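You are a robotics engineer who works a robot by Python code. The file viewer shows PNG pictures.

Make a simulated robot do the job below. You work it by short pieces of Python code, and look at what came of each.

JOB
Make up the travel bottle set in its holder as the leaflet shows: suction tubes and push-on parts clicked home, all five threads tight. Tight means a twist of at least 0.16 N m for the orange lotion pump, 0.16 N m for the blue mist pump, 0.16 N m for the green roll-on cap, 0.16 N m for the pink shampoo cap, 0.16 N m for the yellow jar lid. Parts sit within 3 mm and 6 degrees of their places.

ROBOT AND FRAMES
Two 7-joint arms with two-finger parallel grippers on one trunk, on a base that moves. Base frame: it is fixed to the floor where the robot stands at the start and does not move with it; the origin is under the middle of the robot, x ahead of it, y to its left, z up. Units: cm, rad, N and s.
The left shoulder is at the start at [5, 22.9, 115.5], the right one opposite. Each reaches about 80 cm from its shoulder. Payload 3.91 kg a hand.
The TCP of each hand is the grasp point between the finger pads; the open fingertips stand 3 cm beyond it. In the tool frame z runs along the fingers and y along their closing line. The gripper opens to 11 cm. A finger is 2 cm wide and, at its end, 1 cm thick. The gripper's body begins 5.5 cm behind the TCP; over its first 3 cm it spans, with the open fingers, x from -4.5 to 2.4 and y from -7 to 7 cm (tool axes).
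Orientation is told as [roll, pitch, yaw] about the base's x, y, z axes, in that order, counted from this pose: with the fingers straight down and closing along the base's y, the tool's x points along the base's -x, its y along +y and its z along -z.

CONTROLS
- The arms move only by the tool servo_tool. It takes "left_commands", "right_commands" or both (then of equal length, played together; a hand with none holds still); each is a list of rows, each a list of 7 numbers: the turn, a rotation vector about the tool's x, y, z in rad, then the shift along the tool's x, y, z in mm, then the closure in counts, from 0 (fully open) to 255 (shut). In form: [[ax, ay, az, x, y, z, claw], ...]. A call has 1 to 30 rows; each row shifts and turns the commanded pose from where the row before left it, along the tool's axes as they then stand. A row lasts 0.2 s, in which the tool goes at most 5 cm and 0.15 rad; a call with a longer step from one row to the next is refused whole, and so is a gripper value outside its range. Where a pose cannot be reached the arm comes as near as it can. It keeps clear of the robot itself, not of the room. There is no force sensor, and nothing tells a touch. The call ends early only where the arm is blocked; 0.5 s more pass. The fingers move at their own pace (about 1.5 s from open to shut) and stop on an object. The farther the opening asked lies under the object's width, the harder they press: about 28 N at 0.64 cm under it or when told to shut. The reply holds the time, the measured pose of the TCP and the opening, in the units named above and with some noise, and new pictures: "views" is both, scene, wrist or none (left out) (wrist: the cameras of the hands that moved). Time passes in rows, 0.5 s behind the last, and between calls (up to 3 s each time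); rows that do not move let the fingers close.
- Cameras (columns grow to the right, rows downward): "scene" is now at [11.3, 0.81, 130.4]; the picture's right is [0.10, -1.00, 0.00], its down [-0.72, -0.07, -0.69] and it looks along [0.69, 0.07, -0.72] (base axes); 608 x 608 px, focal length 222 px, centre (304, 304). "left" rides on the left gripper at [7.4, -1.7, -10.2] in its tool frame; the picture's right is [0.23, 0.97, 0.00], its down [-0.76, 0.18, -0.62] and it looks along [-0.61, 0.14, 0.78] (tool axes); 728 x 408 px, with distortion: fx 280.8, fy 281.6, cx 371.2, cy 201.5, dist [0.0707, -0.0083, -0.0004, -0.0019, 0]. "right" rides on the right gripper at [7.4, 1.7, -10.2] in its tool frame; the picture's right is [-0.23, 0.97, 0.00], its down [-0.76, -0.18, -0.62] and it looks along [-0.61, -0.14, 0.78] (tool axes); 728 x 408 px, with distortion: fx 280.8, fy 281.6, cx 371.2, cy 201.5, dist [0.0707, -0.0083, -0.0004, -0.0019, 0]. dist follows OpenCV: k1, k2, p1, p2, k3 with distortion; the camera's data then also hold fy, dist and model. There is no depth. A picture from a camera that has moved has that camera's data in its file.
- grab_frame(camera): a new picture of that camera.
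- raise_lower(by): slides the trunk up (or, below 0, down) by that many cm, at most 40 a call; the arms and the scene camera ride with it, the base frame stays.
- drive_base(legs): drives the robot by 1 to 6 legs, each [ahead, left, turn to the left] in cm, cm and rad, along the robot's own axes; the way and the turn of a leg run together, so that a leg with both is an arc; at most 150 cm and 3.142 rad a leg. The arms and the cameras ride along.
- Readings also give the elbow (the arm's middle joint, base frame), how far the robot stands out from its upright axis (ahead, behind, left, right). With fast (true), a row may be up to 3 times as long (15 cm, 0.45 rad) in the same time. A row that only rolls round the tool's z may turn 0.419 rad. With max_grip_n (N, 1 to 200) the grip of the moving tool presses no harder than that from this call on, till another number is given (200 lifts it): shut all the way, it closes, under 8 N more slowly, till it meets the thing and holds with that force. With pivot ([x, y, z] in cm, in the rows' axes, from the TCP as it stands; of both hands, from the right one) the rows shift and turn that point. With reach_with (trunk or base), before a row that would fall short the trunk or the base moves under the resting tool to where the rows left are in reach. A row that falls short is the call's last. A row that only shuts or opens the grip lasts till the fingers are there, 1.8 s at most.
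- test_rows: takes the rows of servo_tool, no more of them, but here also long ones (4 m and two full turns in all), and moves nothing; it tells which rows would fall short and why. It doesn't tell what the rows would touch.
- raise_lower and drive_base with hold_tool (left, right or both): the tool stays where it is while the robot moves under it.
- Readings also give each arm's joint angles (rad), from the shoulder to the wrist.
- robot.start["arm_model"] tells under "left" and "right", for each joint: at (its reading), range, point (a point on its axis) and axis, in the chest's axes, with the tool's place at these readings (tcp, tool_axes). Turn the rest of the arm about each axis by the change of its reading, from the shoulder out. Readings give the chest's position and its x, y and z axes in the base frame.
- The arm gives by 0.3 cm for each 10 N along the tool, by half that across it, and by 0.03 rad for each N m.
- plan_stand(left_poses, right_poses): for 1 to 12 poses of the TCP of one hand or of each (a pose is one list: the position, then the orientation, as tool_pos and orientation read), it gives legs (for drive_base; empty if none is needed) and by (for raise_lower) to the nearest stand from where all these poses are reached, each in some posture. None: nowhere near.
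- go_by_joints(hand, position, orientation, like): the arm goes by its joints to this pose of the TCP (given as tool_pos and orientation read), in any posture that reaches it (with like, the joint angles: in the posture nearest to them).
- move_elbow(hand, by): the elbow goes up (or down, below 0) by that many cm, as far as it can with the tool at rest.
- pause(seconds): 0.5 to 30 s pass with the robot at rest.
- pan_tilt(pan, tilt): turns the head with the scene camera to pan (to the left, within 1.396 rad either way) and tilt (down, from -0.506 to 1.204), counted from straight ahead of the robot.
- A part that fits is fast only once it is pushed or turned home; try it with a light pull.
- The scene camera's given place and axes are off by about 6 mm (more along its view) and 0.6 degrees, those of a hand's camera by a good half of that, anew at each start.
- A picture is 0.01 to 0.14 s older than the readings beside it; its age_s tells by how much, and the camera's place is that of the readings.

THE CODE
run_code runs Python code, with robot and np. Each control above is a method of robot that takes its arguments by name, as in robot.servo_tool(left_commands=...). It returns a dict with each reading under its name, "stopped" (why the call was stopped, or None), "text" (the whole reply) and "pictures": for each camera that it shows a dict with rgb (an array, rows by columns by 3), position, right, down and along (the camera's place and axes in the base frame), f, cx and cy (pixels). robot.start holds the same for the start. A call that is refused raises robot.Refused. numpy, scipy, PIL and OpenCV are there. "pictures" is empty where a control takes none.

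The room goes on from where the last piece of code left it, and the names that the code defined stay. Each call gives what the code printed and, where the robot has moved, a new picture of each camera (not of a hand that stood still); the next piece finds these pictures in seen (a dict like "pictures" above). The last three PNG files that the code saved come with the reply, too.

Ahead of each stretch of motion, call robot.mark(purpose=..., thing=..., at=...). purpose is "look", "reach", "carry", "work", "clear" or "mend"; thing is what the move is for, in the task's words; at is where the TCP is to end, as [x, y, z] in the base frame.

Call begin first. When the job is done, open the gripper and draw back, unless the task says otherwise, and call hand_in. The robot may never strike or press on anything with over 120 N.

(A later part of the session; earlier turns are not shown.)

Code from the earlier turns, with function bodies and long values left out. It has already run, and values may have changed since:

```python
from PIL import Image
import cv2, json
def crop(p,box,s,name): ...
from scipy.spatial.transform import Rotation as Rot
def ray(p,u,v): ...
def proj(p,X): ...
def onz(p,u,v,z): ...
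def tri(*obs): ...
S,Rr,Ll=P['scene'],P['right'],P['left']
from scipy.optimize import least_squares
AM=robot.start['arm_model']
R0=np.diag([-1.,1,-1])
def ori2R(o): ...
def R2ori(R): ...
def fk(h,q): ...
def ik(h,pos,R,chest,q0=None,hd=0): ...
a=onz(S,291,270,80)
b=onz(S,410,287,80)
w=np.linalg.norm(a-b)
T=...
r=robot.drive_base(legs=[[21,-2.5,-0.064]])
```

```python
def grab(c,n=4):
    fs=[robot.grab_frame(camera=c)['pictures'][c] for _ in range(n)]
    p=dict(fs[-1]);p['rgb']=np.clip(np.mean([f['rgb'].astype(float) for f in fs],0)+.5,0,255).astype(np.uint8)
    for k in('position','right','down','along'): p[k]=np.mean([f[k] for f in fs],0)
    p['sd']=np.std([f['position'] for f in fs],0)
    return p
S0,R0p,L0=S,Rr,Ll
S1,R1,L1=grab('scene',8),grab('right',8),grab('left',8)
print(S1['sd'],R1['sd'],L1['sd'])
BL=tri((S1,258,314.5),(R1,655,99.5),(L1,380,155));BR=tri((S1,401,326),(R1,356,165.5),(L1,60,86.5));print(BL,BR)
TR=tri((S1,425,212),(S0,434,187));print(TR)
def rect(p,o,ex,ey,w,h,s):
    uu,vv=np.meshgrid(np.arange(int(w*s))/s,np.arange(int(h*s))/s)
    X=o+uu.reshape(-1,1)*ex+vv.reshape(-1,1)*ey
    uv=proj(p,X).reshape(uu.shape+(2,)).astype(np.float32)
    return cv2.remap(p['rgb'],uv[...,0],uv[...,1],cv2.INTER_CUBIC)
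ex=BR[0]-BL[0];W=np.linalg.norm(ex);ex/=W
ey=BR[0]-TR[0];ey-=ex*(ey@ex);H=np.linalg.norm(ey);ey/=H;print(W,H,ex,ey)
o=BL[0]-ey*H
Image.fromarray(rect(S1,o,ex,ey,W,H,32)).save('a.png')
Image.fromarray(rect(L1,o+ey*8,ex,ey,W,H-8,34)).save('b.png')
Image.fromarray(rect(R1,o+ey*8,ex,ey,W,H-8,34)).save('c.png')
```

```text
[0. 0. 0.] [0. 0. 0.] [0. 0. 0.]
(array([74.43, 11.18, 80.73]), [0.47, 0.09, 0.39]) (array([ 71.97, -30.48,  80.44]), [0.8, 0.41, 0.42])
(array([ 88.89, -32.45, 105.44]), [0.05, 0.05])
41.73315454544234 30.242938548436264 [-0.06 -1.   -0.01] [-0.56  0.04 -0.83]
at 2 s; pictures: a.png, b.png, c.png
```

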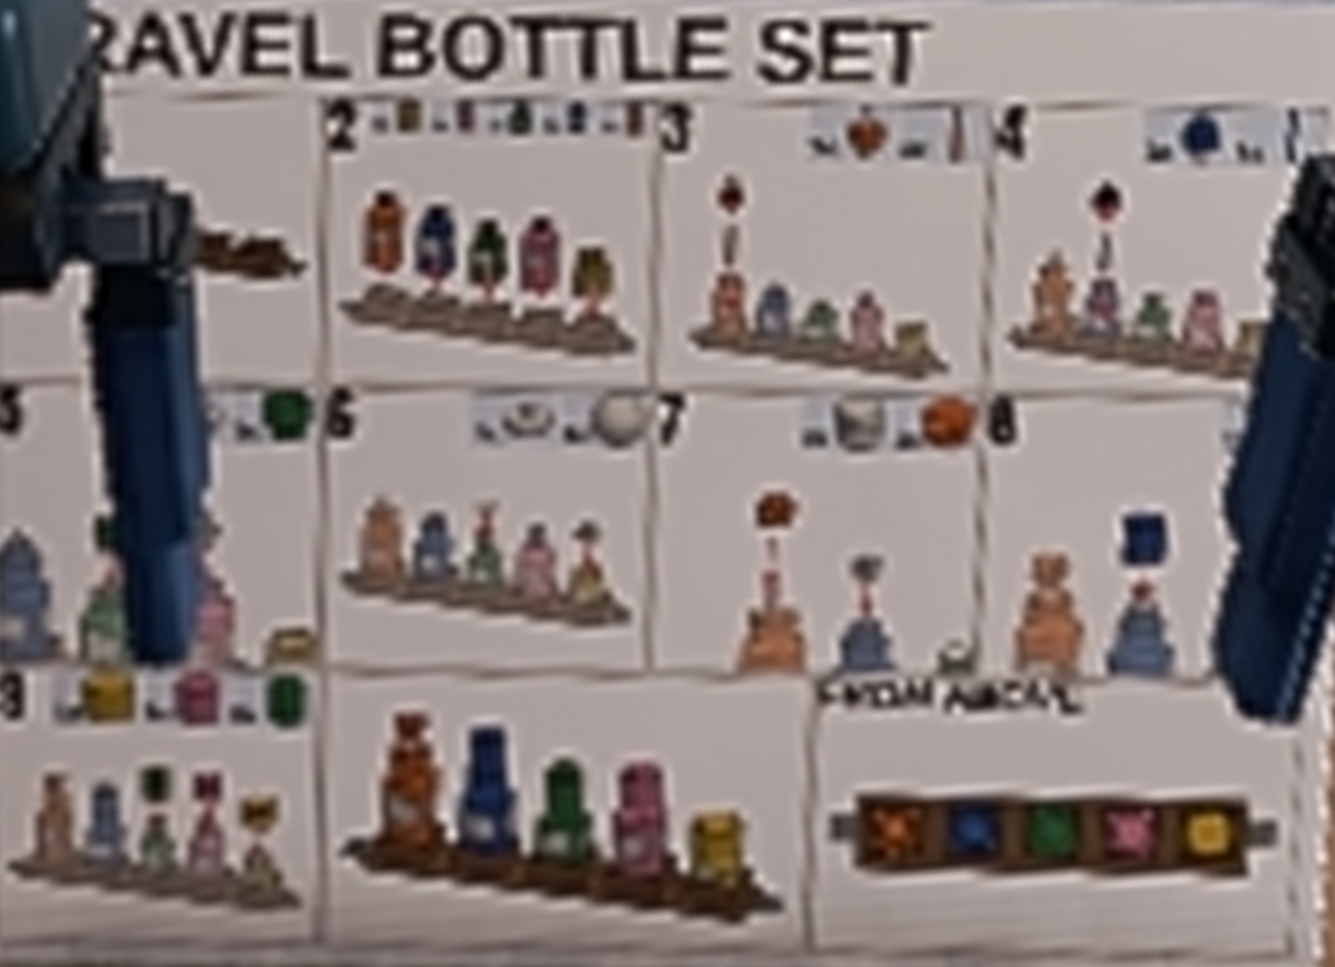

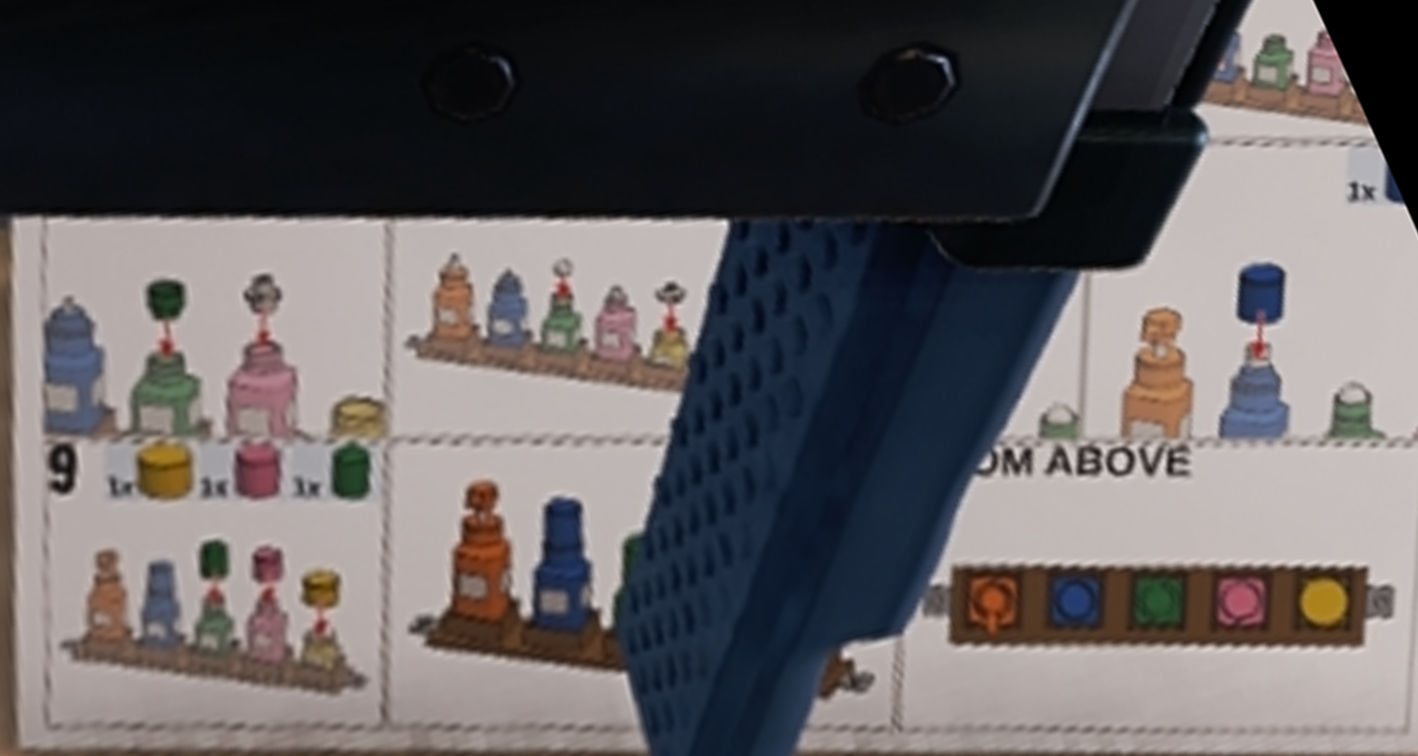

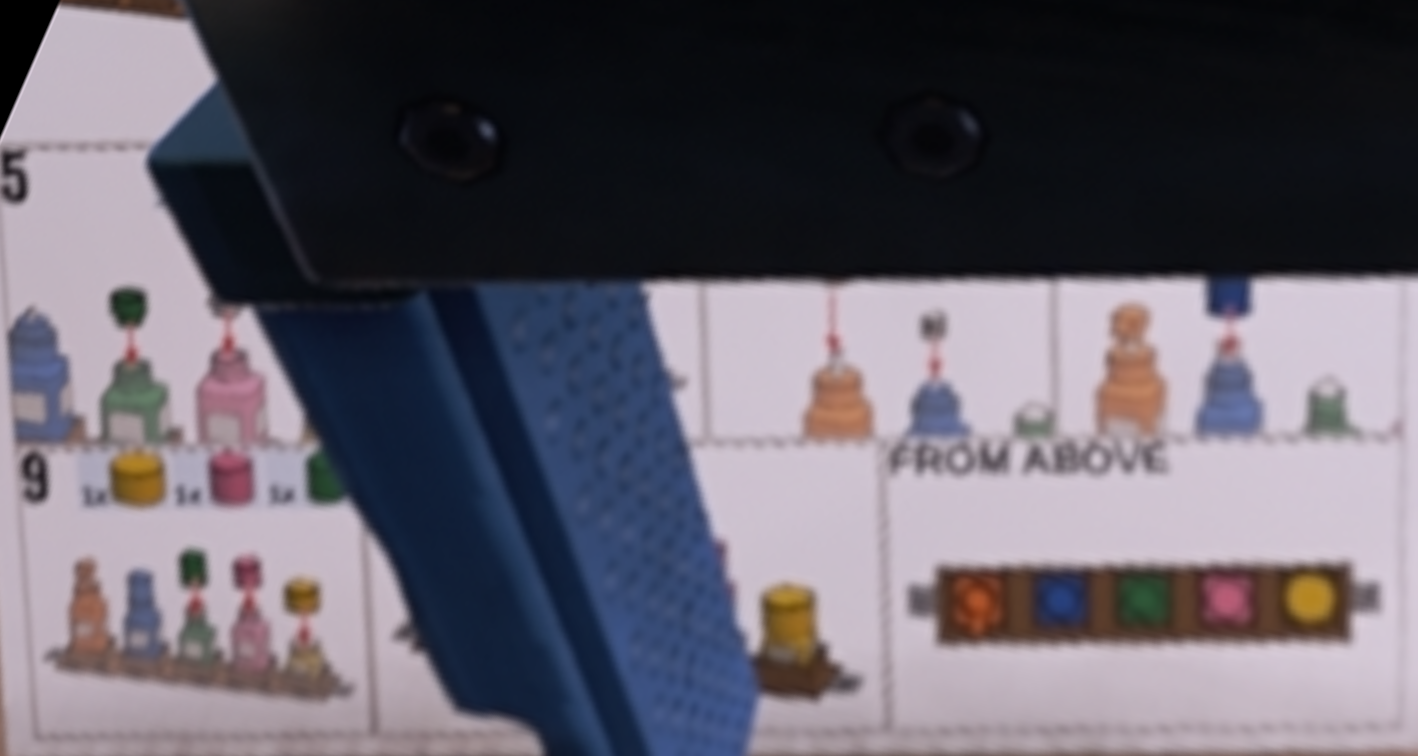

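```python
from PIL import ImageDraw
last=r
def tool(h,rd=None):
    rd=rd or last
    return np.array(rd[h+'_tool_pos']),ori2R(rd[h+'_orientation'])
for h,p in(('left',L1),('right',R1)):
    t,R=tool(h)
    print(h,R.T@(p['position']-t),R.T@p['right'],R.T@p['down'],R.T@p['along'])
    for y in(-5.5,5.5):
        for x in(-1,0,1):
            print((x,y),proj(p,t+R@np.array([x,y,3])))
def zoom(p,c,rad,s,pts=None,grid=10,gain=1.0):
    x0,y0=int(round(c[0]))-rad,int(round(c[1]))-rad
    rgb=p['rgb'] if isinstance(p,dict) else p
    if gain!=1: rgb=(255*(rgb/255.)**(1/gain)).astype(np.uint8)
    im=Image.fromarray(rgb).crop((x0,y0,x0+2*rad,y0+2*rad)).resize((2*rad*s,2*rad*s),Image.BICUBIC)
    d=ImageDraw.Draw(im)
    if grid:
        for x in range((x0//grid+1)*grid,x0+2*rad,grid):
            X=(x-x0+.5)*s;d.line([X,0,X,8],fill='yellow');d.text((X+2,8),str(x),fill='yellow')
        for y in range((y0//grid+1)*grid,y0+2*rad,grid):
            Y=(y-y0+.5)*s;d.line([0,Y,8,Y],fill='yellow');d.text((10,Y-5),str(y),fill='yellow')
    if pts is not None:
        for q in np.atleast_2d(pts):
            X,Y=(q[0]-x0+.5)*s,(q[1]-y0+.5)*s;d.ellipse([X-1.5,Y-1.5,X+1.5,Y+1.5],fill=(0,255,0))
    return im
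def tile(ims,n,name):
    w=max(i.width for i in ims);h=max(i.height for i in ims)
    o=Image.new('RGB',(w*n,h*((len(ims)+n-1)//n)))
    for k,i in enumerate(ims):o.paste(i,((k%n)*w,(k//n)*h))
    o.save(name)
ims=[]
for h,p in(('left',L1),('right',R1)):
    t,R=tool(h)
    for y in(-5.5,5.5):
        pts=[proj(p,t+R@np.array([x,yy,z])) for x in(-1,1) for yy in(y,y+np.sign(y)) for z in(3,2,1,0)]
        ims.append(zoom(p,proj(p,t+R@np.array([0,y,2])),40,8,pts,gain=1.6))
tile(ims,2,'a.png')
```

```text
left [  7.53  -1.74 -10.14] [0.23 0.97 0.  ] [-0.76  0.18 -0.62] [-0.61  0.14  0.78]
(-1, -5.5) [264.69 156.58]
(0, -5.5) [264.51 139.4 ]
(1, -5.5) [264.25 120.61]
(-1, 5.5) [459.05 194.79]
(0, 5.5) [466.57 180.9 ]
(1, 5.5) [474.76 165.85]
right [  7.47   1.66 -10.24] [-0.23  0.97 -0.  ] [-0.76 -0.18 -0.62] [-0.61 -0.14  0.78]
(-1, -5.5) [284.63 192.24]
(0, -5.5) [277.1  178.26]
(1, -5.5) [268.9 163.1]
(-1, 5.5) [478.66 153.91]
(0, 5.5) [478.87 136.68]
(1, 5.5) [479.15 117.82]
at 2 s; pictures: a.png
```

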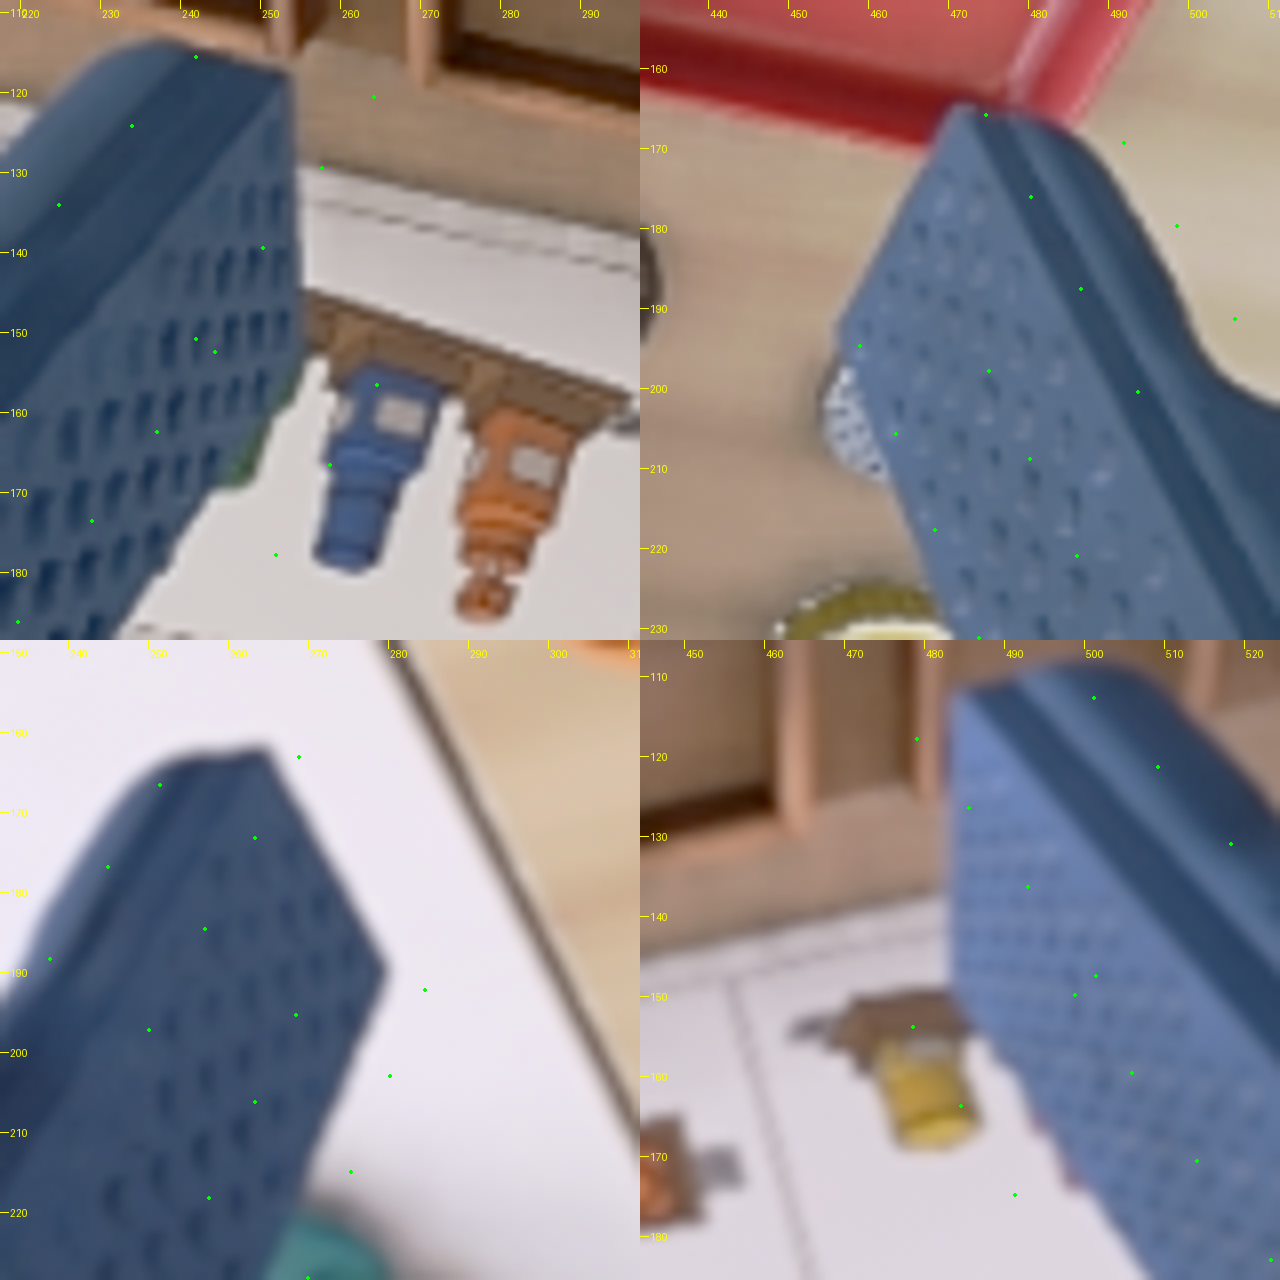

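```python
np.set_printoptions(precision=3,suppress=True,linewidth=160)
for c in('left','right','scene'):
    print(c,robot.start['pictures'][c]['position'],seen[c]['position'],seen[c]['along'],{'left':L1,'right':R1,'scene':S1}[c]['position'])
for i in range(3):
    rr=robot.pause(seconds=0.5)
    g=robot.grab_frame(camera='left')['pictures']['left'];g2=robot.grab_frame(camera='right')['pictures']['right']
    print(rr['time'],rr['left_tool_pos'],rr['left_orientation'],rr['right_tool_pos'],rr['chest position'],rr['left_joint angles'])
    print('   ',g['position'],g['along'],g2['position'],g2['along'])
last=rr
```

```text
left [ 31.99  11.42 119.39] [ 53.31   5.99 119.61] [ 0.615  0.1   -0.783] [ 53.31   5.99 119.61]
right [ 30.33 -16.06 120.48] [ 49.59 -21.4  120.54] [ 0.597 -0.181 -0.782] [ 49.59 -21.4  120.54]
scene [ 11.3    0.81 130.4 ] [ 31.92  -3.17 130.4 ] [ 0.688  0.02  -0.725] [ 31.92  -3.17 130.4 ]
2.5 [60.97, 7.23, 109.49] [0.0, -0.002, -0.067] [56.95, -23.55, 110.33] [20.66, -3.31, 115.63] [1.955, 0.682, -1.599, 1.925, -1.218, 1.665, -1.885]
    [ 53.33   5.99 119.63] [ 0.615  0.099 -0.782] [ 49.61 -21.4  120.56] [ 0.597 -0.181 -0.782]
3.0 [60.98, 7.23, 109.49] [0.0, 0.0, -0.067] [56.96, -23.55, 110.32] [20.67, -3.31, 115.63] [1.955, 0.682, -1.599, 1.925, -1.218, 1.665, -1.885]
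    [ 53.34   5.99 119.63] [ 0.615  0.099 -0.782] [ 49.62 -21.41 120.56] [ 0.597 -0.181 -0.782]
3.5 [60.97, 7.23, 109.49] [0.0, 0.0, -0.067] [56.96, -23.55, 110.32] [20.67, -3.31, 115.63] [1.955, 0.682, -1.599, 1.925, -1.218, 1.665, -1.885]
    [ 53.34   5.99 119.63] [ 0.615  0.099 -0.782] [ 49.62 -21.41 120.56] [ 0.597 -0.181 -0.782]
at 3 s; pictures: scene
```

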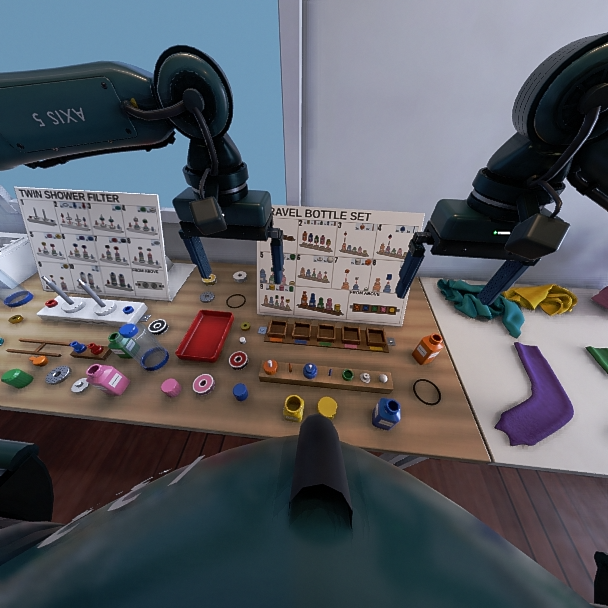

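```python
import time
def view(p,box,s,name=None,pts=None,grid=20,gain=1.0,lines=None):
    x0,y0,x1,y1=[int(round(b)) for b in box]
    rgb=p['rgb'] if isinstance(p,dict) else p
    if gain!=1: rgb=(255*(rgb/255.)**(1/gain)).astype(np.uint8)
    im=Image.fromarray(rgb).crop((x0,y0,x1,y1)).resize(((x1-x0)*s,(y1-y0)*s),Image.BICUBIC)
    d=ImageDraw.Draw(im)
    if grid:
        for x in range((x0//grid+1)*grid,x1,grid):
            X=(x-x0+.5)*s;d.line([X,0,X,8],fill='yellow');d.text((X+2,8),str(x),fill='yellow')
        for y in range((y0//grid+1)*grid,y1,grid):
            Y=(y-y0+.5)*s;d.line([0,Y,8,Y],fill='yellow');d.text((10,Y-5),str(y),fill='yellow')
    if pts is not None:
        for q in np.atleast_2d(pts):
            X,Y=(q[0]-x0+.5)*s,(q[1]-y0+.5)*s;d.ellipse([X-1,Y-1,X+1,Y+1],fill=(0,255,0))
    if lines is not None:
        for L in lines:
            d.line([((q[0]-x0+.5)*s,(q[1]-y0+.5)*s) for q in L],fill=(0,255,0))
    if name: im.save(name)
    return im
view(L1,(50,0,410,160),4,'a.png',gain=1.3)
view(R1,(270,0,728,180),3,'b.png',gain=1.2)
view(S1,(0,290,240,410),6,'c.png',gain=1.2)
```

```text
at 3 s; pictures: a.png, b.png, c.png
```

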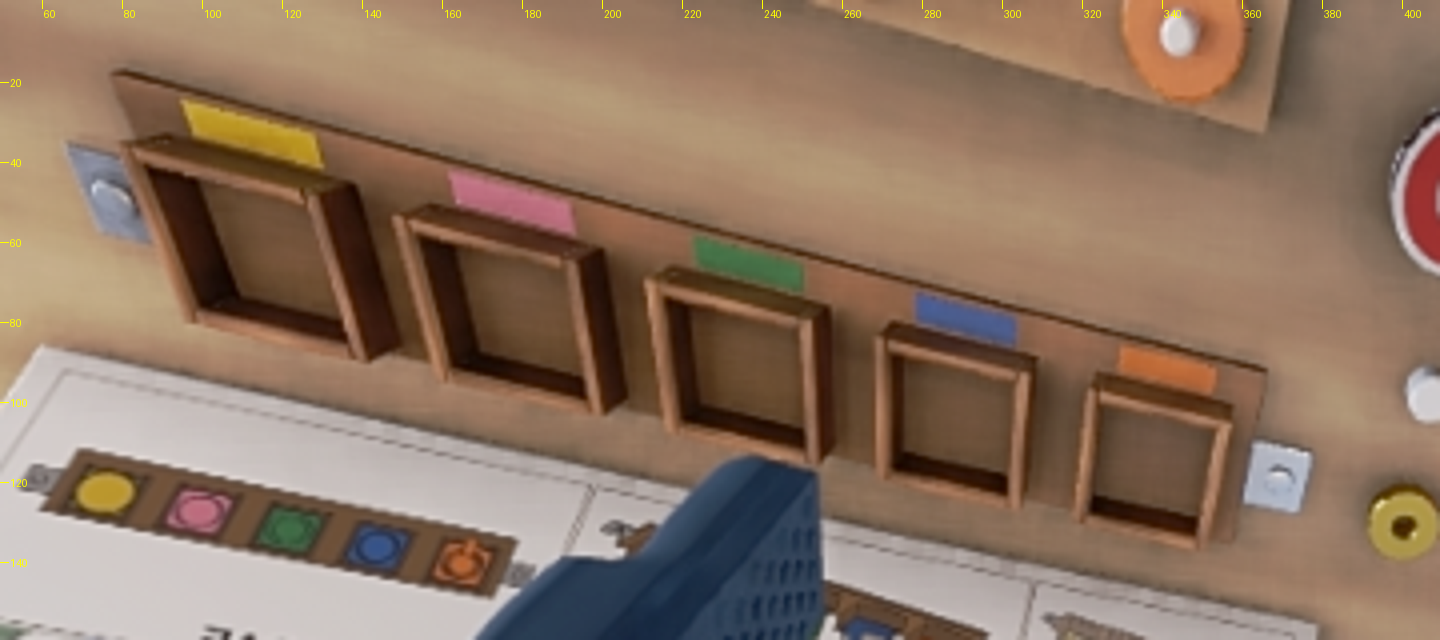

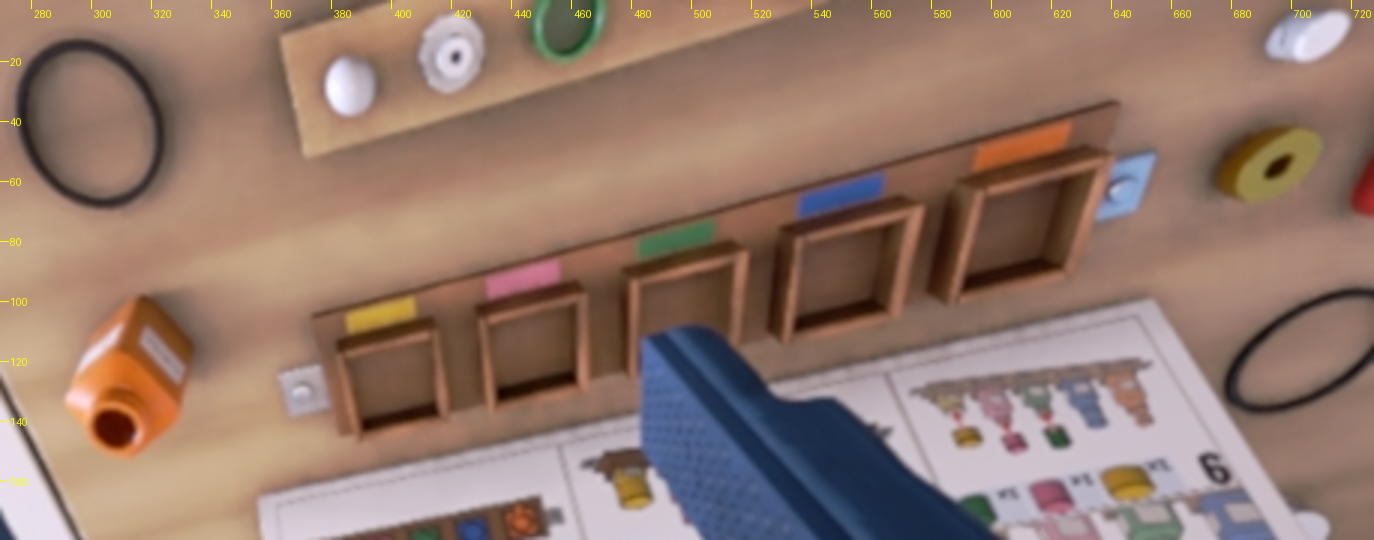

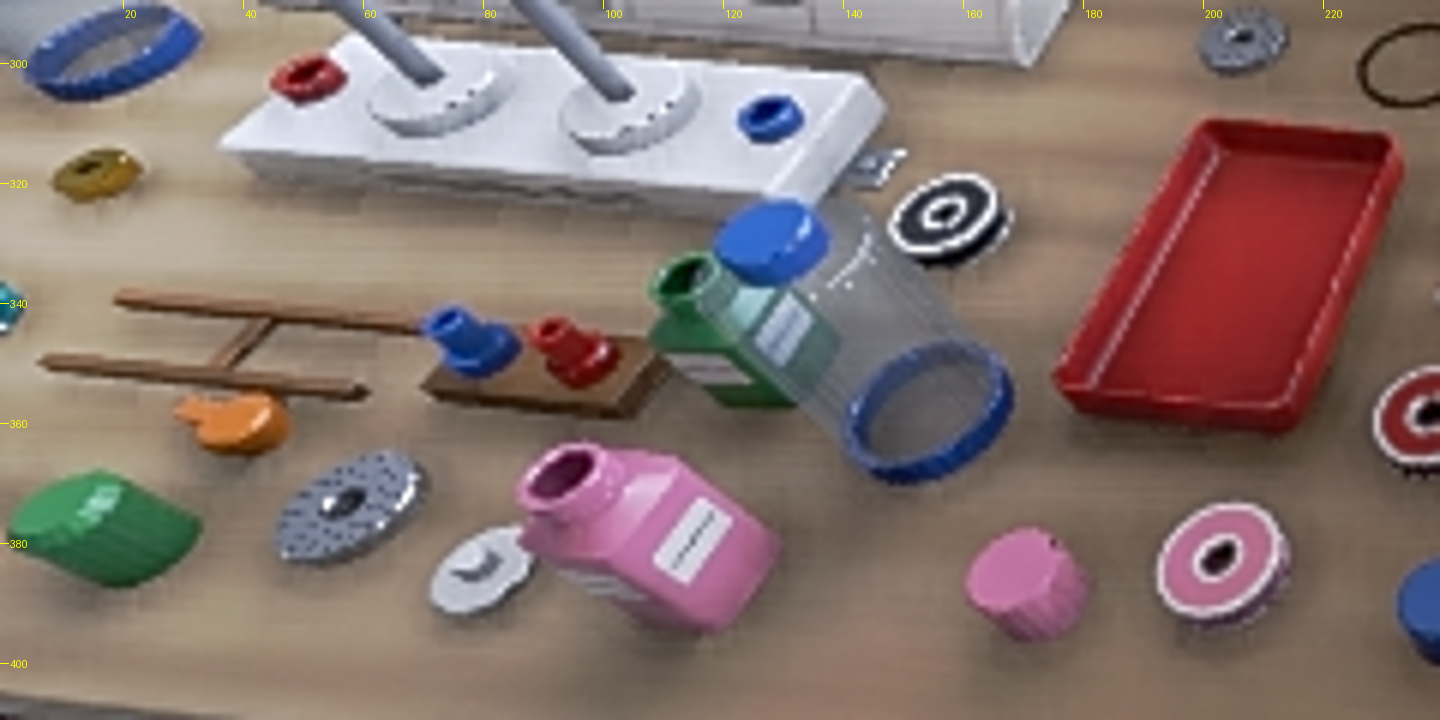

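```python
from scipy import ndimage as ndi
PICS={}
def reg(name,cam,p,rd):
    p=dict(p);p['cam']=cam;p['rd']={k:v for k,v in rd.items() if k not in('pictures','text','arm_model')};p['name']=name;PICS[name]=p;return p
S0=reg('S0','scene',S0,robot.start);R0_=reg('R0','right',R0p,robot.start);L0=reg('L0','left',L0,robot.start)
S1=reg('S1','scene',S1,r);R1=reg('R1','right',R1,r);L1=reg('L1','left',L1,r)
def blob(p,uv,tol=22,rad=25,col=None,wl=0.4,fill=True,up=4):
    x0,y0=max(int(uv[0])-rad,0),max(int(uv[1])-rad,0)
    sub=p['rgb'][y0:int(uv[1])+rad+1,x0:int(uv[0])+rad+1]
    sub=cv2.resize(sub,None,fx=up,fy=up,interpolation=cv2.INTER_CUBIC)
    lab=cv2.cvtColor(sub.astype(np.float32)/255,cv2.COLOR_RGB2LAB)
    cx,cy=int((uv[0]-x0+.5)*up),int((uv[1]-y0+.5)*up)
    c=lab[cy-2:cy+3,cx-2:cx+3].reshape(-1,3).mean(0) if col is None else np.array(col)
    m=np.linalg.norm((lab-c)*[wl,1,1],axis=2)<tol
    l,n=ndi.label(m);m=l==l[cy,cx]
    if fill:m=ndi.binary_fill_holes(m)
    ys,xs=np.nonzero(m)
    cs=max(cv2.findContours(m.astype(np.uint8),cv2.RETR_EXTERNAL,cv2.CHAIN_APPROX_NONE)[0],key=len)[:,0]
    return np.array([(xs.mean()+.5)/up-.5+x0,(ys.mean()+.5)/up-.5+y0]),(cs+.5)/up-.5+[x0,y0]
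seeds={'tagY':dict(L1=(112,33),R1=(396,104),S1=(375,349),R0=(382,213.5),L0=(110,163.5),S0=(388,298)),
'tagP':dict(L1=(177,50),R1=(443,92.5),S1=(350.5,347),R0=(417.5,208.5),S0=(367,295.3)),
'tagG':dict(L1=(236,65),R1=(495,79),S1=(326.5,344.5),R0=(454.5,204),S0=(347,292.7)),
'tagB':dict(L1=(290,79),R1=(549.5,64.5),S1=(302,342),R0=(492,198.5),L0=(248,194),S0=(326.5,290.3)),
'tagO':dict(L1=(341,92),R1=(610,48),S1=(278,339.5),L0=(287,203),S0=(306.5,287.7))}
OBS={};ims=[]
for n,d in seeds.items():
    OBS[n]={}
    for k,uv in d.items():
        c,cs=blob(PICS[k],uv,tol=13 if n!='tagY' else 16,rad=22 if k[0]!='S' else 8)
        OBS[n][k]=c
        ims.append(view(PICS[k],(c[0]-22,c[1]-14,c[0]+22,c[1]+14),5,pts=[c],grid=0,lines=[cs]))
tile(ims,6,'a.png')
view(S1,(220,290,460,430),6,'b.png',grid=10)
view(S0,(220,260,460,360),6,'c.png',grid=10)
```

```text
at 3 s; pictures: a.png, b.png, c.png
```

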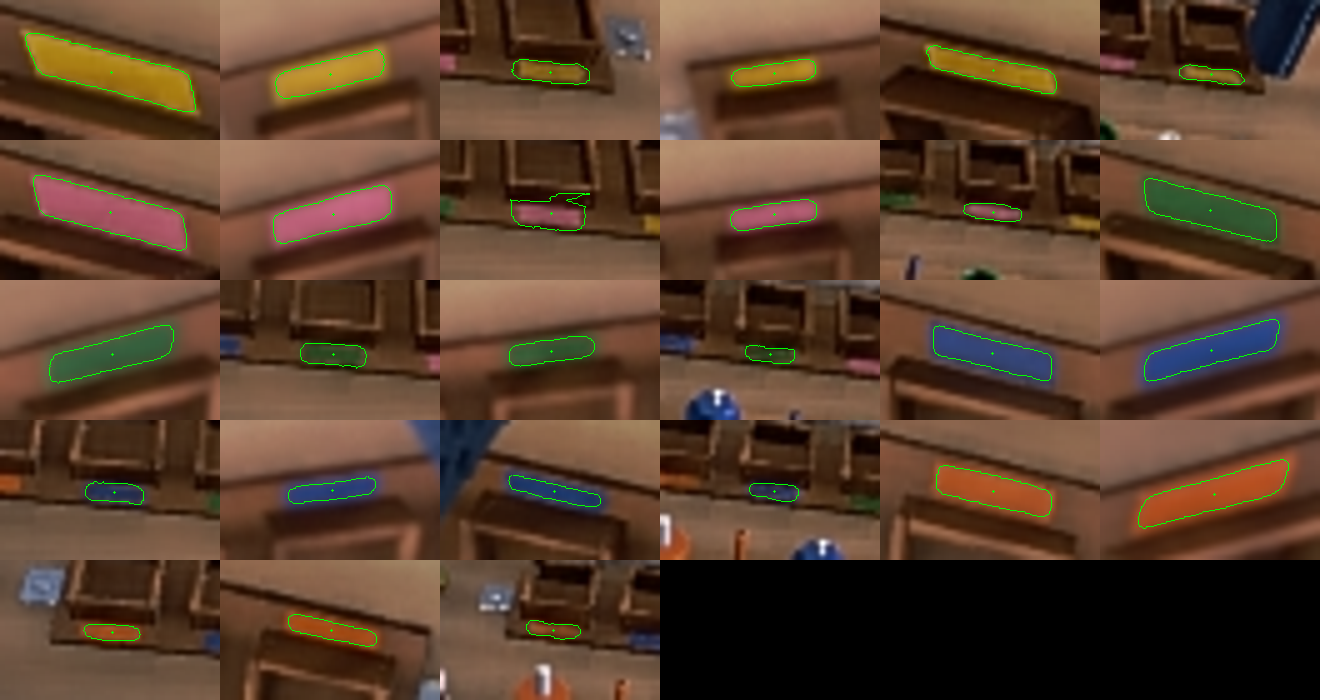

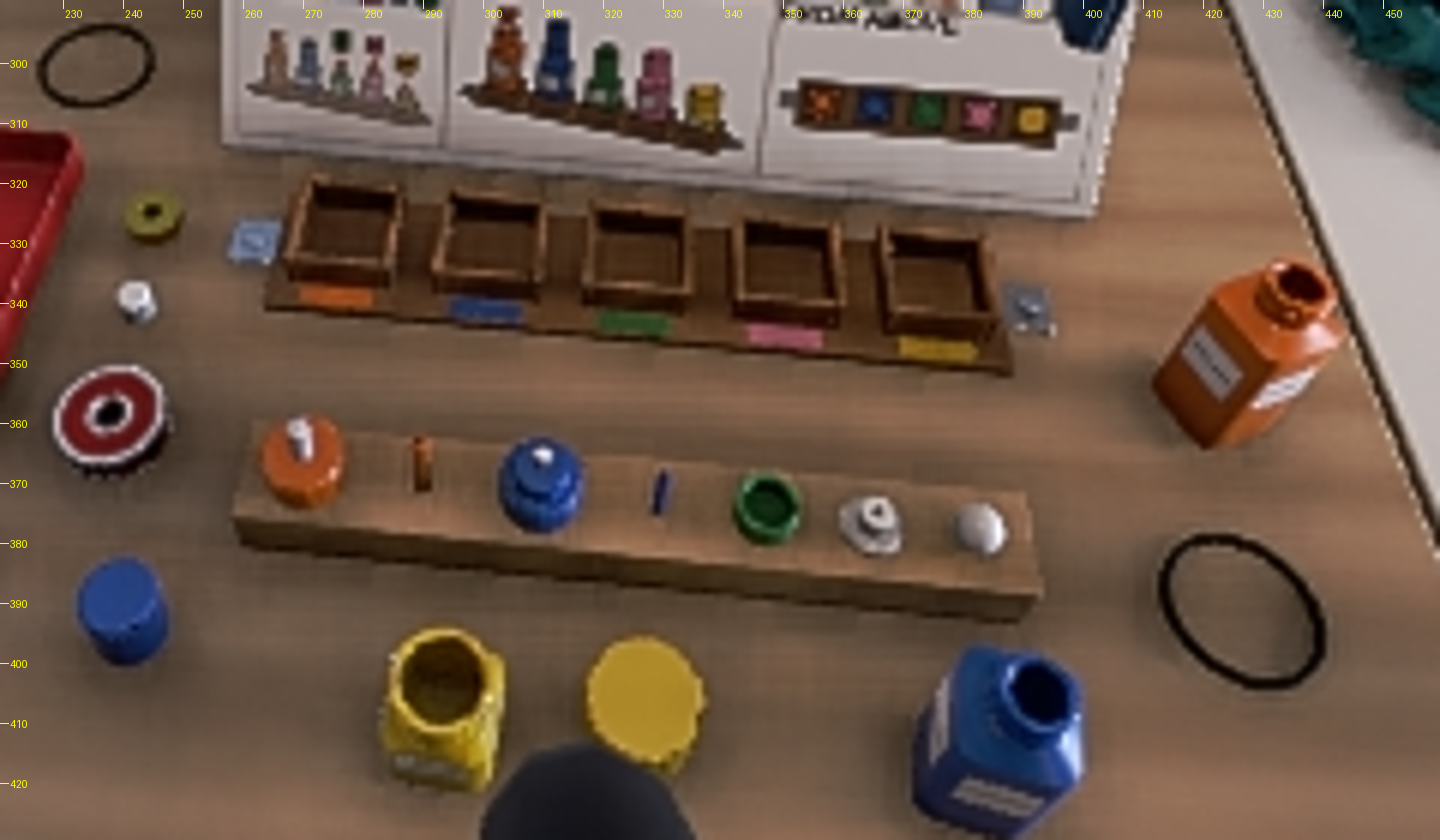

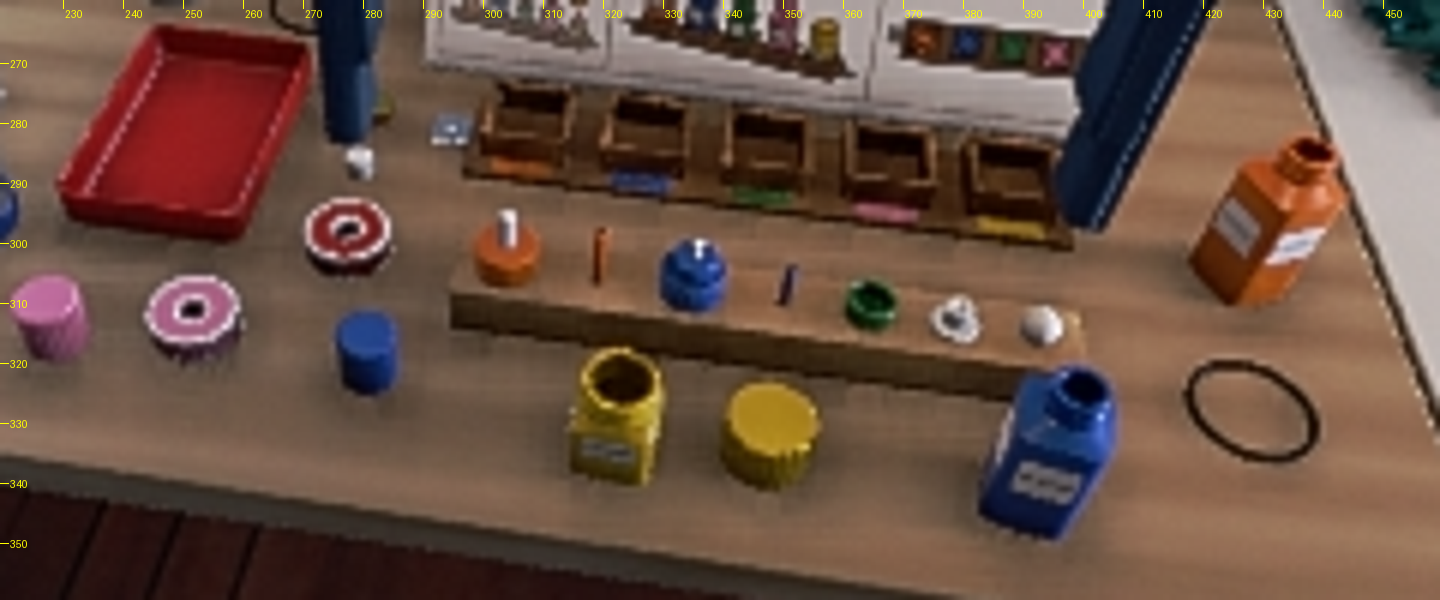

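```python
OBS['tagP']['S1']=np.array([350.3,345.6])
man={'S1':dict(red=(237.8,358.3),nut=(245,324.7),ball=(383,377.5),oringR=(426.5,391.3),oringB=(235.5,300.3),lfBL=(256.5,313.5),lfBR=(402.2,325.7),lfY=(391.5,309.5),lfG=(374,307.8),neckO0=(436.3,336.8),neckB0=(393,404.8),neckY0=(293,402.8),lidY=(327,406.2),stemO=(269.3,360.8),stemB=(309.8,365.3),noz=(365.7,374.7),hous=(347.5,373.3),rFL=(258.2,375.5),rFR=(393.5,388.7),rBR=(390.3,371.7),rBL=(261.3,359.8),btn=(242,338.8),ocap=(239.5,389.5),tOt=(289.8,363),tOb=(290,371.2),tBt=(330,368.5),tBb=(329.2,375),
  knob=(78.3,382.2),mesh=(57.5,373.2),black=(157.2,325.2),capG=(11.5,374.8),capP=(168.5,385.7),neckP0=(93.3,368.7),head=(38.2,358.7),pink=(202.7,382.7),neckG0=(114.5,335.7),cupB=(154.5,357),cupT=(127,329),plR=(388.2,351.3),plL=(263.5,340.2)),
'S0':dict(red=(277.5,297.7),pink=(251.7,311),ball=(393.2,313.7),oringR=(428.2,328),neckO0=(438.2,284.7),neckB0=(399.7,323.7),neckY0=(323.2,322.7),lidY=(348.2,329),rFL=(294.5,308),lfBL=(290.3,270.8),ocap=(280.5,314.7),hous=(364.8,309),tOt=(319.8,298),tOb=(319.3,306.7),tBt=(351.5,304),tBb=(350.3,310),
  neckG0=(185.7,273.5),neckP0=(175.7,290.3),mesh=(142.5,300.3),greenr=(88.7,297.7),capG=(111.7,296.5),capP=(227.5,309.7),cupB=(212.7,294.7),stemO=(304.3,295)),
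'L1':dict(lfBR=(60,85.8),lfY=(75.8,122.8),lfG=(122,131.5),nut=(400.5,131.3),stemO=(344.3,9),rBL=(366.3,32.5),plR=(77.3,18.3),plL=(366.5,92.3),red=(416,48),oringB=(417,188),lfBL=(380,155),btn=(407,100),black=(562,145),cupT=(657,107),cupB=(580,71)),
'R1':dict(oringR=(299.5,40.5),ball=(386.2,28.2),noz=(421.2,18.5),rFR=(362.5,11.5),rBR=(371.2,52.2),nut=(695.2,54.8),lfBR=(355.2,164.5),lfBL=(653.5,98.8),neckO0=(307.8,142.2),plR=(373.5,105.2),plL=(642.5,33.8),btn=(710.5,11.2)),
'R0':dict(ball=(375.5,180.2),oringR=(313.2,174.2),neckB0=(371.8,151.5),neckO0=(314.5,249.5),lidY=(453.2,121.8),red=(600.8,150.8),pink=(672.8,98.8),rFR=(360.5,168.2),rBR=(364.8,189.2),noz=(400.5,176.5),hous=(426.2,173.5),tBt=(454.2,175.2),tBb=(451.2,166.2),ocap=(601.8,106.5),lfBR=(347.8,247.2),stemB=(488,171.8)),
'L0':dict(ball=(74.2,113),noz=(109.5,124.2),hous=(146.9,132.1),lidY=(181.9,88.3),neckY0=(233.9,103.3),neckB0=(14.2,59.8),red=(339.5,184.5),pink=(386.9,160.4),nut=(333.6,228.6),btn=(336.9,209.8),ocap=(331.3,142.4),stemO=(279.5,176),rFR=(52.7,90.1),rBR=(65.4,120.7),rFL=(305.4,156.9),rBL=(301.6,177.1),lfBR=(62.7,190.4),lfBL=(319.5,240.7),plR=(83.6,153.9),plL=(306.6,203),
  knob=(553.9,186.3),mesh=(581.6,203.9),greenr=(678,216.9),black=(454.8,245.4),capG=(637.4,211.3),capP=(431.9,166.9),neckP0=(525.7,207.1),head=(605.4,223.9),cupB=(454.5,203))}
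for k,d in man.items():
    for n,uv in d.items(): OBS.setdefault(n,{})[k]=np.array(uv,float)
# finger observations: (cam, sx, sy, opening, u, v)
FOBS=[('left',1,-1,11,253.5,117.5),('left',-1,-1,11,255.7,153.5),('left',1,1,11,471,164.3),('left',-1,1,11,456,192.3),
      ('right',1,-1,11,265,161.7),('right',-1,-1,11,280,190),('right',1,1,11,483.3,111.7),('right',-1,1,11,483,149.5)]
def camR(p):
    M=np.stack([p['right'],p['down'],p['along']],1);U,_,Vt=np.linalg.svd(M);return U@Vt
MN={}
for h,sg in(('left',-1),('right',1)):
    Rs=[ori2R(p['rd'][h+'_orientation']).T@camR(p) for p in PICS.values() if p['cam']==h]
    MN[h]=(np.array([7.4,1.7*sg,-10.2]),Rot.from_matrix(Rs).mean().as_matrix())
KH=(280.8,281.6,371.2,201.5);DI=(0.0707,-0.0083,-0.0004,-0.0019)
def pc(c,cam):
    x,y=c[...,0]/c[...,2],c[...,1]/c[...,2]
    if cam=='scene': return np.stack([304+221.7*x,304+221.7*y],-1)
    r2=x*x+y*y;k=1+DI[0]*r2+DI[1]*r2*r2
    xd=x*k+2*DI[2]*x*y+DI[3]*(r2+2*x*x);yd=y*k+DI[2]*(r2+2*y*y)+2*DI[3]*x*y
    return np.stack([KH[2]+KH[0]*xd,KH[3]+KH[1]*yd],-1)
def given(p):
    if p['cam']=='scene': return np.array(p['position']),camR(p)
    h=p['cam'];t,R=np.array(p['rd'][h+'_tool_pos']),ori2R(p['rd'][h+'_orientation'])
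    Rc=Rot.from_matrix([R@MN[h][1],camR(p)]).mean([1,2]).as_matrix()
    return (t+R@MN[h][0]+p['position'])/2,Rc
CAL={c:np.zeros(6) for c in('left','right','scene')};FG=np.array([1,0,3.]);PT={};DP={}
def apply(t,R,d): return t+R@d[:3],R@Rot.from_rotvec(d[3:]).as_matrix()
def truepose(p,cal=None,dp=None):
    t,R=given(p);d=(cal or CAL)[p['cam']];e=DP.get(p['name'],np.zeros(6)) if dp is None else dp
    t,R=apply(t,R,d);return t+e[:3],Rot.from_rotvec(e[3:]).as_matrix()@R
def cp(p):
    if isinstance(p,str):p=PICS[p]
    t,R=truepose(p);q=dict(p);q.update(position=t,right=R[:,0],down=R[:,1],along=R[:,2]);return q
def BA(verbose=True,sig={'scene':.45,'left':.45,'right':.5}):
    global FG
    from scipy.sparse import lil_matrix
    pts=[n for n in OBS if len(OBS[n])>=2];pn=[k for k in PICS if any(k in OBS[n] for n in pts)];cams=list(CAL)
    for n in pts:
        if n not in PT: PT[n]=tri(*[(cp(k),*uv) for k,uv in OBS[n].items()])[0]
    x0=np.r_[np.concatenate([CAL[c] for c in cams]),FG,np.concatenate([DP.get(k,np.zeros(6)) for k in pn]),np.concatenate([PT[n] for n in pts])]
    o1=21;o2=o1+6*len(pn);G={k:given(PICS[k]) for k in pn}
    by={k:([i for i,n in enumerate(pts) if k in OBS[n]],np.array([OBS[n][k] for n in pts if k in OBS[n]])) for k in pn}
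    def f(x,det=False):
        cal={c:x[6*i:6*i+6] for i,c in enumerate(cams)};fg=x[18:21];X=x[o2:].reshape(-1,3);res=[];D={}
        for j,k in enumerate(pn):
            c=PICS[k]['cam'];e=x[o1+6*j:o1+6*j+6];t,R=apply(*G[k],cal[c]);t=t+e[:3];R=Rot.from_rotvec(e[3:]).as_matrix()@R
            d=pc((X[by[k][0]]-t)@R,c)-by[k][1];D[k]=d;s=d/sig[c];s=s/(1+(s**2).sum(1,keepdims=True)/6)**.25
            res+=[s.ravel(),e[:3]/(0.08 if k not in('S0','L0','R0') else .15),e[3:]/0.0012]
        for c in cams: res+=[cal[c][:3]/(.25 if c!='scene' else .5),cal[c][3:]/(.005 if c!='scene' else .008)]
        fr=[]
        for c,sx,sy,op,u,v in FOBS:
            t,R=apply(*MN[c],cal[c]);fr.append(pc((np.array([sx*fg[0],sy*(op/2+fg[1]),fg[2]])-t)@R,c)-[u,v])
        res+=[np.ravel(fr)/.5,(fg-[1,0,3])/[.08,.15,.08]]
        return (D,np.array(fr)) if det else np.concatenate(res)
    s=least_squares(f,x0,x_scale='jac');x=s.x
    for i,c in enumerate(cams):CAL[c]=x[6*i:6*i+6]
    FG=x[18:21]
    for j,k in enumerate(pn):DP[k]=x[o1+6*j:o1+6*j+6]
    cov=np.sqrt(np.diag(np.linalg.pinv(s.jac.T@s.jac)))
    global PSD;PSD={}
    for i,n in enumerate(pts):PT[n]=x[o2+3*i:o2+3*i+3];PSD[n]=cov[o2+3*i:o2+3*i+3]
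    D,fr=f(x,True)
    if verbose:
        for i,c in enumerate(cams):print(c,CAL[c],'sd',cov[6*i:6*i+6])
        print('fingers',FG,'rms',fr.std())
        for k in pn:
            bad=[(pts[i],d.round(1).tolist()) for i,d in zip(by[k][0],D[k]) if np.linalg.norm(d)>1.3]
            print(k,'rms %.2f'%np.sqrt((D[k]**2).mean()),DP[k],bad)
BA()
for n in PT:print(n,PT[n].round(2),PSD[n].round(2))
```

```text
left [ 0.37  -0.092 -0.069 -0.005 -0.003 -0.001] sd [0.051 0.066 0.154 0.003 0.003 0.002]
right [-0.037  0.148  0.144  0.001 -0.     0.007] sd [0.049 0.066 0.152 0.003 0.003 0.002]
scene [ 0.616 -0.32   0.372 -0.002  0.006 -0.011] sd [0.162 0.2   0.175 0.004 0.003 0.002]
fingers [0.984 0.153 2.996] rms 0.39940926445234626
S0 rms 0.26 [-0.065 -0.043 -0.016 -0.    -0.     0.   ] []
R0 rms 0.33 [-0.019  0.021  0.039  0.001  0.    -0.   ] [('noz', [-0.3, 1.3])]
L0 rms 0.34 [-0.007  0.013  0.159 -0.001 -0.    -0.   ] [('cupB', [1.4, 0.7])]
S1 rms 0.31 [ 0.032 -0.004  0.003 -0.     0.     0.   ] []
R1 rms 0.18 [ 0.014  0.008 -0.02  -0.    -0.    -0.   ] []
L1 rms 0.30 [-0.02  -0.    -0.035  0.    -0.     0.001] [('black', [1.0, 0.9])]
tagY [ 64.48 -22.03  80.69] [0.16 0.11 0.26]
tagP [ 64.89 -15.47  80.72] [0.16 0.1  0.25]
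tagG [65.31 -8.9  80.74] [0.16 0.09 0.25]
tagB [65.7  -2.33 80.77] [0.16 0.09 0.24]
tagO [66.12  4.26 80.78] [0.16 0.1  0.25]
red [59.44 12.66 81.61] [0.15 0.11 0.26]
nut [69.94 13.22 81.45] [0.18 0.13 0.26]
ball [ 55.01 -21.16  83.58] [0.13 0.1  0.24]
oringR [ 53.62 -31.67  80.23] [0.15 0.14 0.29]
oringB [79.59 18.33 81.16] [0.62 0.31 0.82]
lfBL [74.83 11.04 80.52] [0.2  0.13 0.27]
lfBR [ 72.19 -30.99  80.35] [0.2  0.16 0.29]
lfY [ 74.59 -27.34  84.68] [0.25 0.25 0.35]
lfG [ 74.79 -22.44  84.78] [0.25 0.23 0.36]
neckO0 [ 62.78 -33.49  88.73] [0.19 0.16 0.29]
neckB0 [ 47.54 -20.08  88.15] [0.13 0.11 0.23]
neckY0 [48.03 -1.64 85.28] [0.16 0.11 0.3 ]
lidY [48.76 -8.56 82.68] [0.13 0.09 0.24]
stemO [56.64  4.15 86.28] [0.13 0.09 0.24]
stemB [56.06 -4.77 85.81] [0.26 0.12 0.39]
noz [ 55.27 -17.31  83.96] [0.13 0.09 0.23]
hous [ 55.43 -13.27  83.93] [0.15 0.1  0.25]
rFL [55.03  6.86 82.4 ] [0.22 0.1  0.35]
rFR [ 52.95 -23.19  82.65] [0.13 0.1  0.24]
rBR [ 56.95 -23.44  82.67] [0.14 0.11 0.25]
rBL [58.69  6.6  82.7 ] [0.15 0.1  0.27]
btn [65.45 13.13 81.31] [0.17 0.12 0.26]
ocap [51.57 10.31 82.66] [0.15 0.11 0.26]
tOt [56.43 -0.36 85.95] [0.34 0.12 0.49]
tOb [56.1  -0.36 82.71] [0.34 0.12 0.53]
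tBt [55.99 -9.33 85.02] [0.23 0.1  0.34]
tBb [55.49 -9.32 83.1 ] [0.24 0.1  0.36]
knob [52.53 47.95 80.46] [0.36 0.68 0.72]
mesh [54.43 54.07 80.94] [0.3  0.53 0.5 ]
black [68.5  36.9  81.79] [0.23 0.27 0.34]
capG [52.62 61.11 83.18] [0.29 0.61 0.49]
capP [51.8  25.71 83.08] [0.26 0.23 0.43]
neckP0 [52.33 38.97 88.47] [0.25 0.34 0.39]
head [57.76 61.49 80.82] [0.54 1.11 0.87]
pink [53.12 19.09 81.82] [0.16 0.15 0.29]
neckG0 [61.16 40.92 87.16] [0.37 0.45 0.47]
cupB [59.08 33.24 81.32] [0.17 0.21 0.29]
cupT [59.2  33.64 92.98] [0.16 0.31 0.34]
plR [ 63.73 -25.23  80.51] [0.16 0.13 0.27]
plL [65.76  7.6  80.43] [0.16 0.11 0.25]
greenr [52.71 69.46 82.13] [0.37 0.83 0.59]
at 3 s; pictures: none, as the robot has not moved
```

```python
np.set_printoptions(precision=2,suppress=True,linewidth=160)
print('orange shoulders')
for a,b in [((421.8,338.3),(328.8,135.5)),((432.7,350.3),(308.8,114.5)),((443.7,344.5),(291.2,132.2)),((411.7,353.7),(334.5,116.2)),((421.2,364),(316.8,98.2))]:
    print(tri((cp('S1'),*a),(cp('R1'),*b)))
def top(p,c,z,half,s,name=None,yaw=0,grid=1,gain=1.2,circ=(),polys=()):
    # top view: up = +x (turned by yaw), left = +y
    ex=np.array([np.sin(yaw),-np.cos(yaw),0]);ey=np.array([-np.cos(yaw),-np.sin(yaw),0])
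    hx,hy=(half,half) if np.isscalar(half) else half
    o=np.array([c[0],c[1],z])-hx*ex-hy*ey
    a=rect(p,o,ex,ey,2*hx,2*hy,s);a=(255*(a/255.)**(1/gain)).astype(np.uint8)
    im=Image.fromarray(a);d=ImageDraw.Draw(im)
    W,H=im.size
    if grid:
        for k in np.arange(-np.floor(hx),hx,grid):
            X=(k+hx)*s;d.line([X,0,X,8],fill='yellow');d.text((X+2,8),'%g'%(-k+0),fill='yellow')
        for k in np.arange(-np.floor(hy),hy,grid):
            Y=(k+hy)*s;d.line([0,Y,8,Y],fill='yellow');d.text((10,Y-5),'%g'%(-k+0),fill='yellow')
    d.line([hx*s-5,hy*s,hx*s+5,hy*s],fill=(0,255,0));d.line([hx*s,hy*s-5,hx*s,hy*s+5],fill=(0,255,0))
    for r_ in circ:
        for a_ in np.linspace(0,2*np.pi,48,endpoint=False):
            X,Y=(hx+r_*np.cos(a_))*s,(hy+r_*np.sin(a_))*s;d.ellipse([X-.7,Y-.7,X+.7,Y+.7],fill=(0,255,0))
    for L in polys: d.line([((np.r_[q[:2],z]-o)@ex*s,(np.r_[q[:2],z]-o)@ey*s) for q in L],fill=(0,255,0))
    if name: im.save(name)
    return im
HY=-0.0623
hc=PT['tagG']+2.8*np.array([np.cos(HY),np.sin(HY),0])
tile([top(cp(k),hc,82.3,(17.5,4),40,yaw=HY) for k in('L1','R1','S1')],1,'a.png')
ims=[top(cp('S1'),PT['neckB0'],80.1,4,40),top(cp('L0'),PT['neckB0'],80.1,4,40),top(cp('R0'),PT['neckB0'],80.1,4,40),top(cp('R1'),PT['neckO0'],80.1,4,40),
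     top(cp('S0'),PT['neckY0'],80.1,4,40),top(cp('L0'),PT['neckY0'],80.1,4,40),top(cp('S1'),PT['neckP0'],80.1,4,40),top(cp('L0'),PT['neckP0'],80.1,4,40),
     top(cp('S0'),PT['neckG0'],80.1,4,40),top(cp('S1'),PT['neckG0'],80.1,4,40),top(cp('L1'),PT['neckG0'],80.1,4,40),top(cp('L1'),PT['neckP0'],80.1,4,40)]
tile(ims,4,'b.png')
```

```text
orange shoulders
(array([ 63.46, -31.17,  86.99]), [0.04, 0.04])
(array([ 60.13, -32.36,  87.25]), [0.02, 0.02])
(array([ 61.43, -35.19,  87.71]), [0.05, 0.05])
(array([ 63.68, -31.33,  79.86]), [0.1, 0.1])
(array([ 60.45, -32.55,  80.41]), [0.05, 0.05])
at 3 s; pictures: a.png, b.png
```

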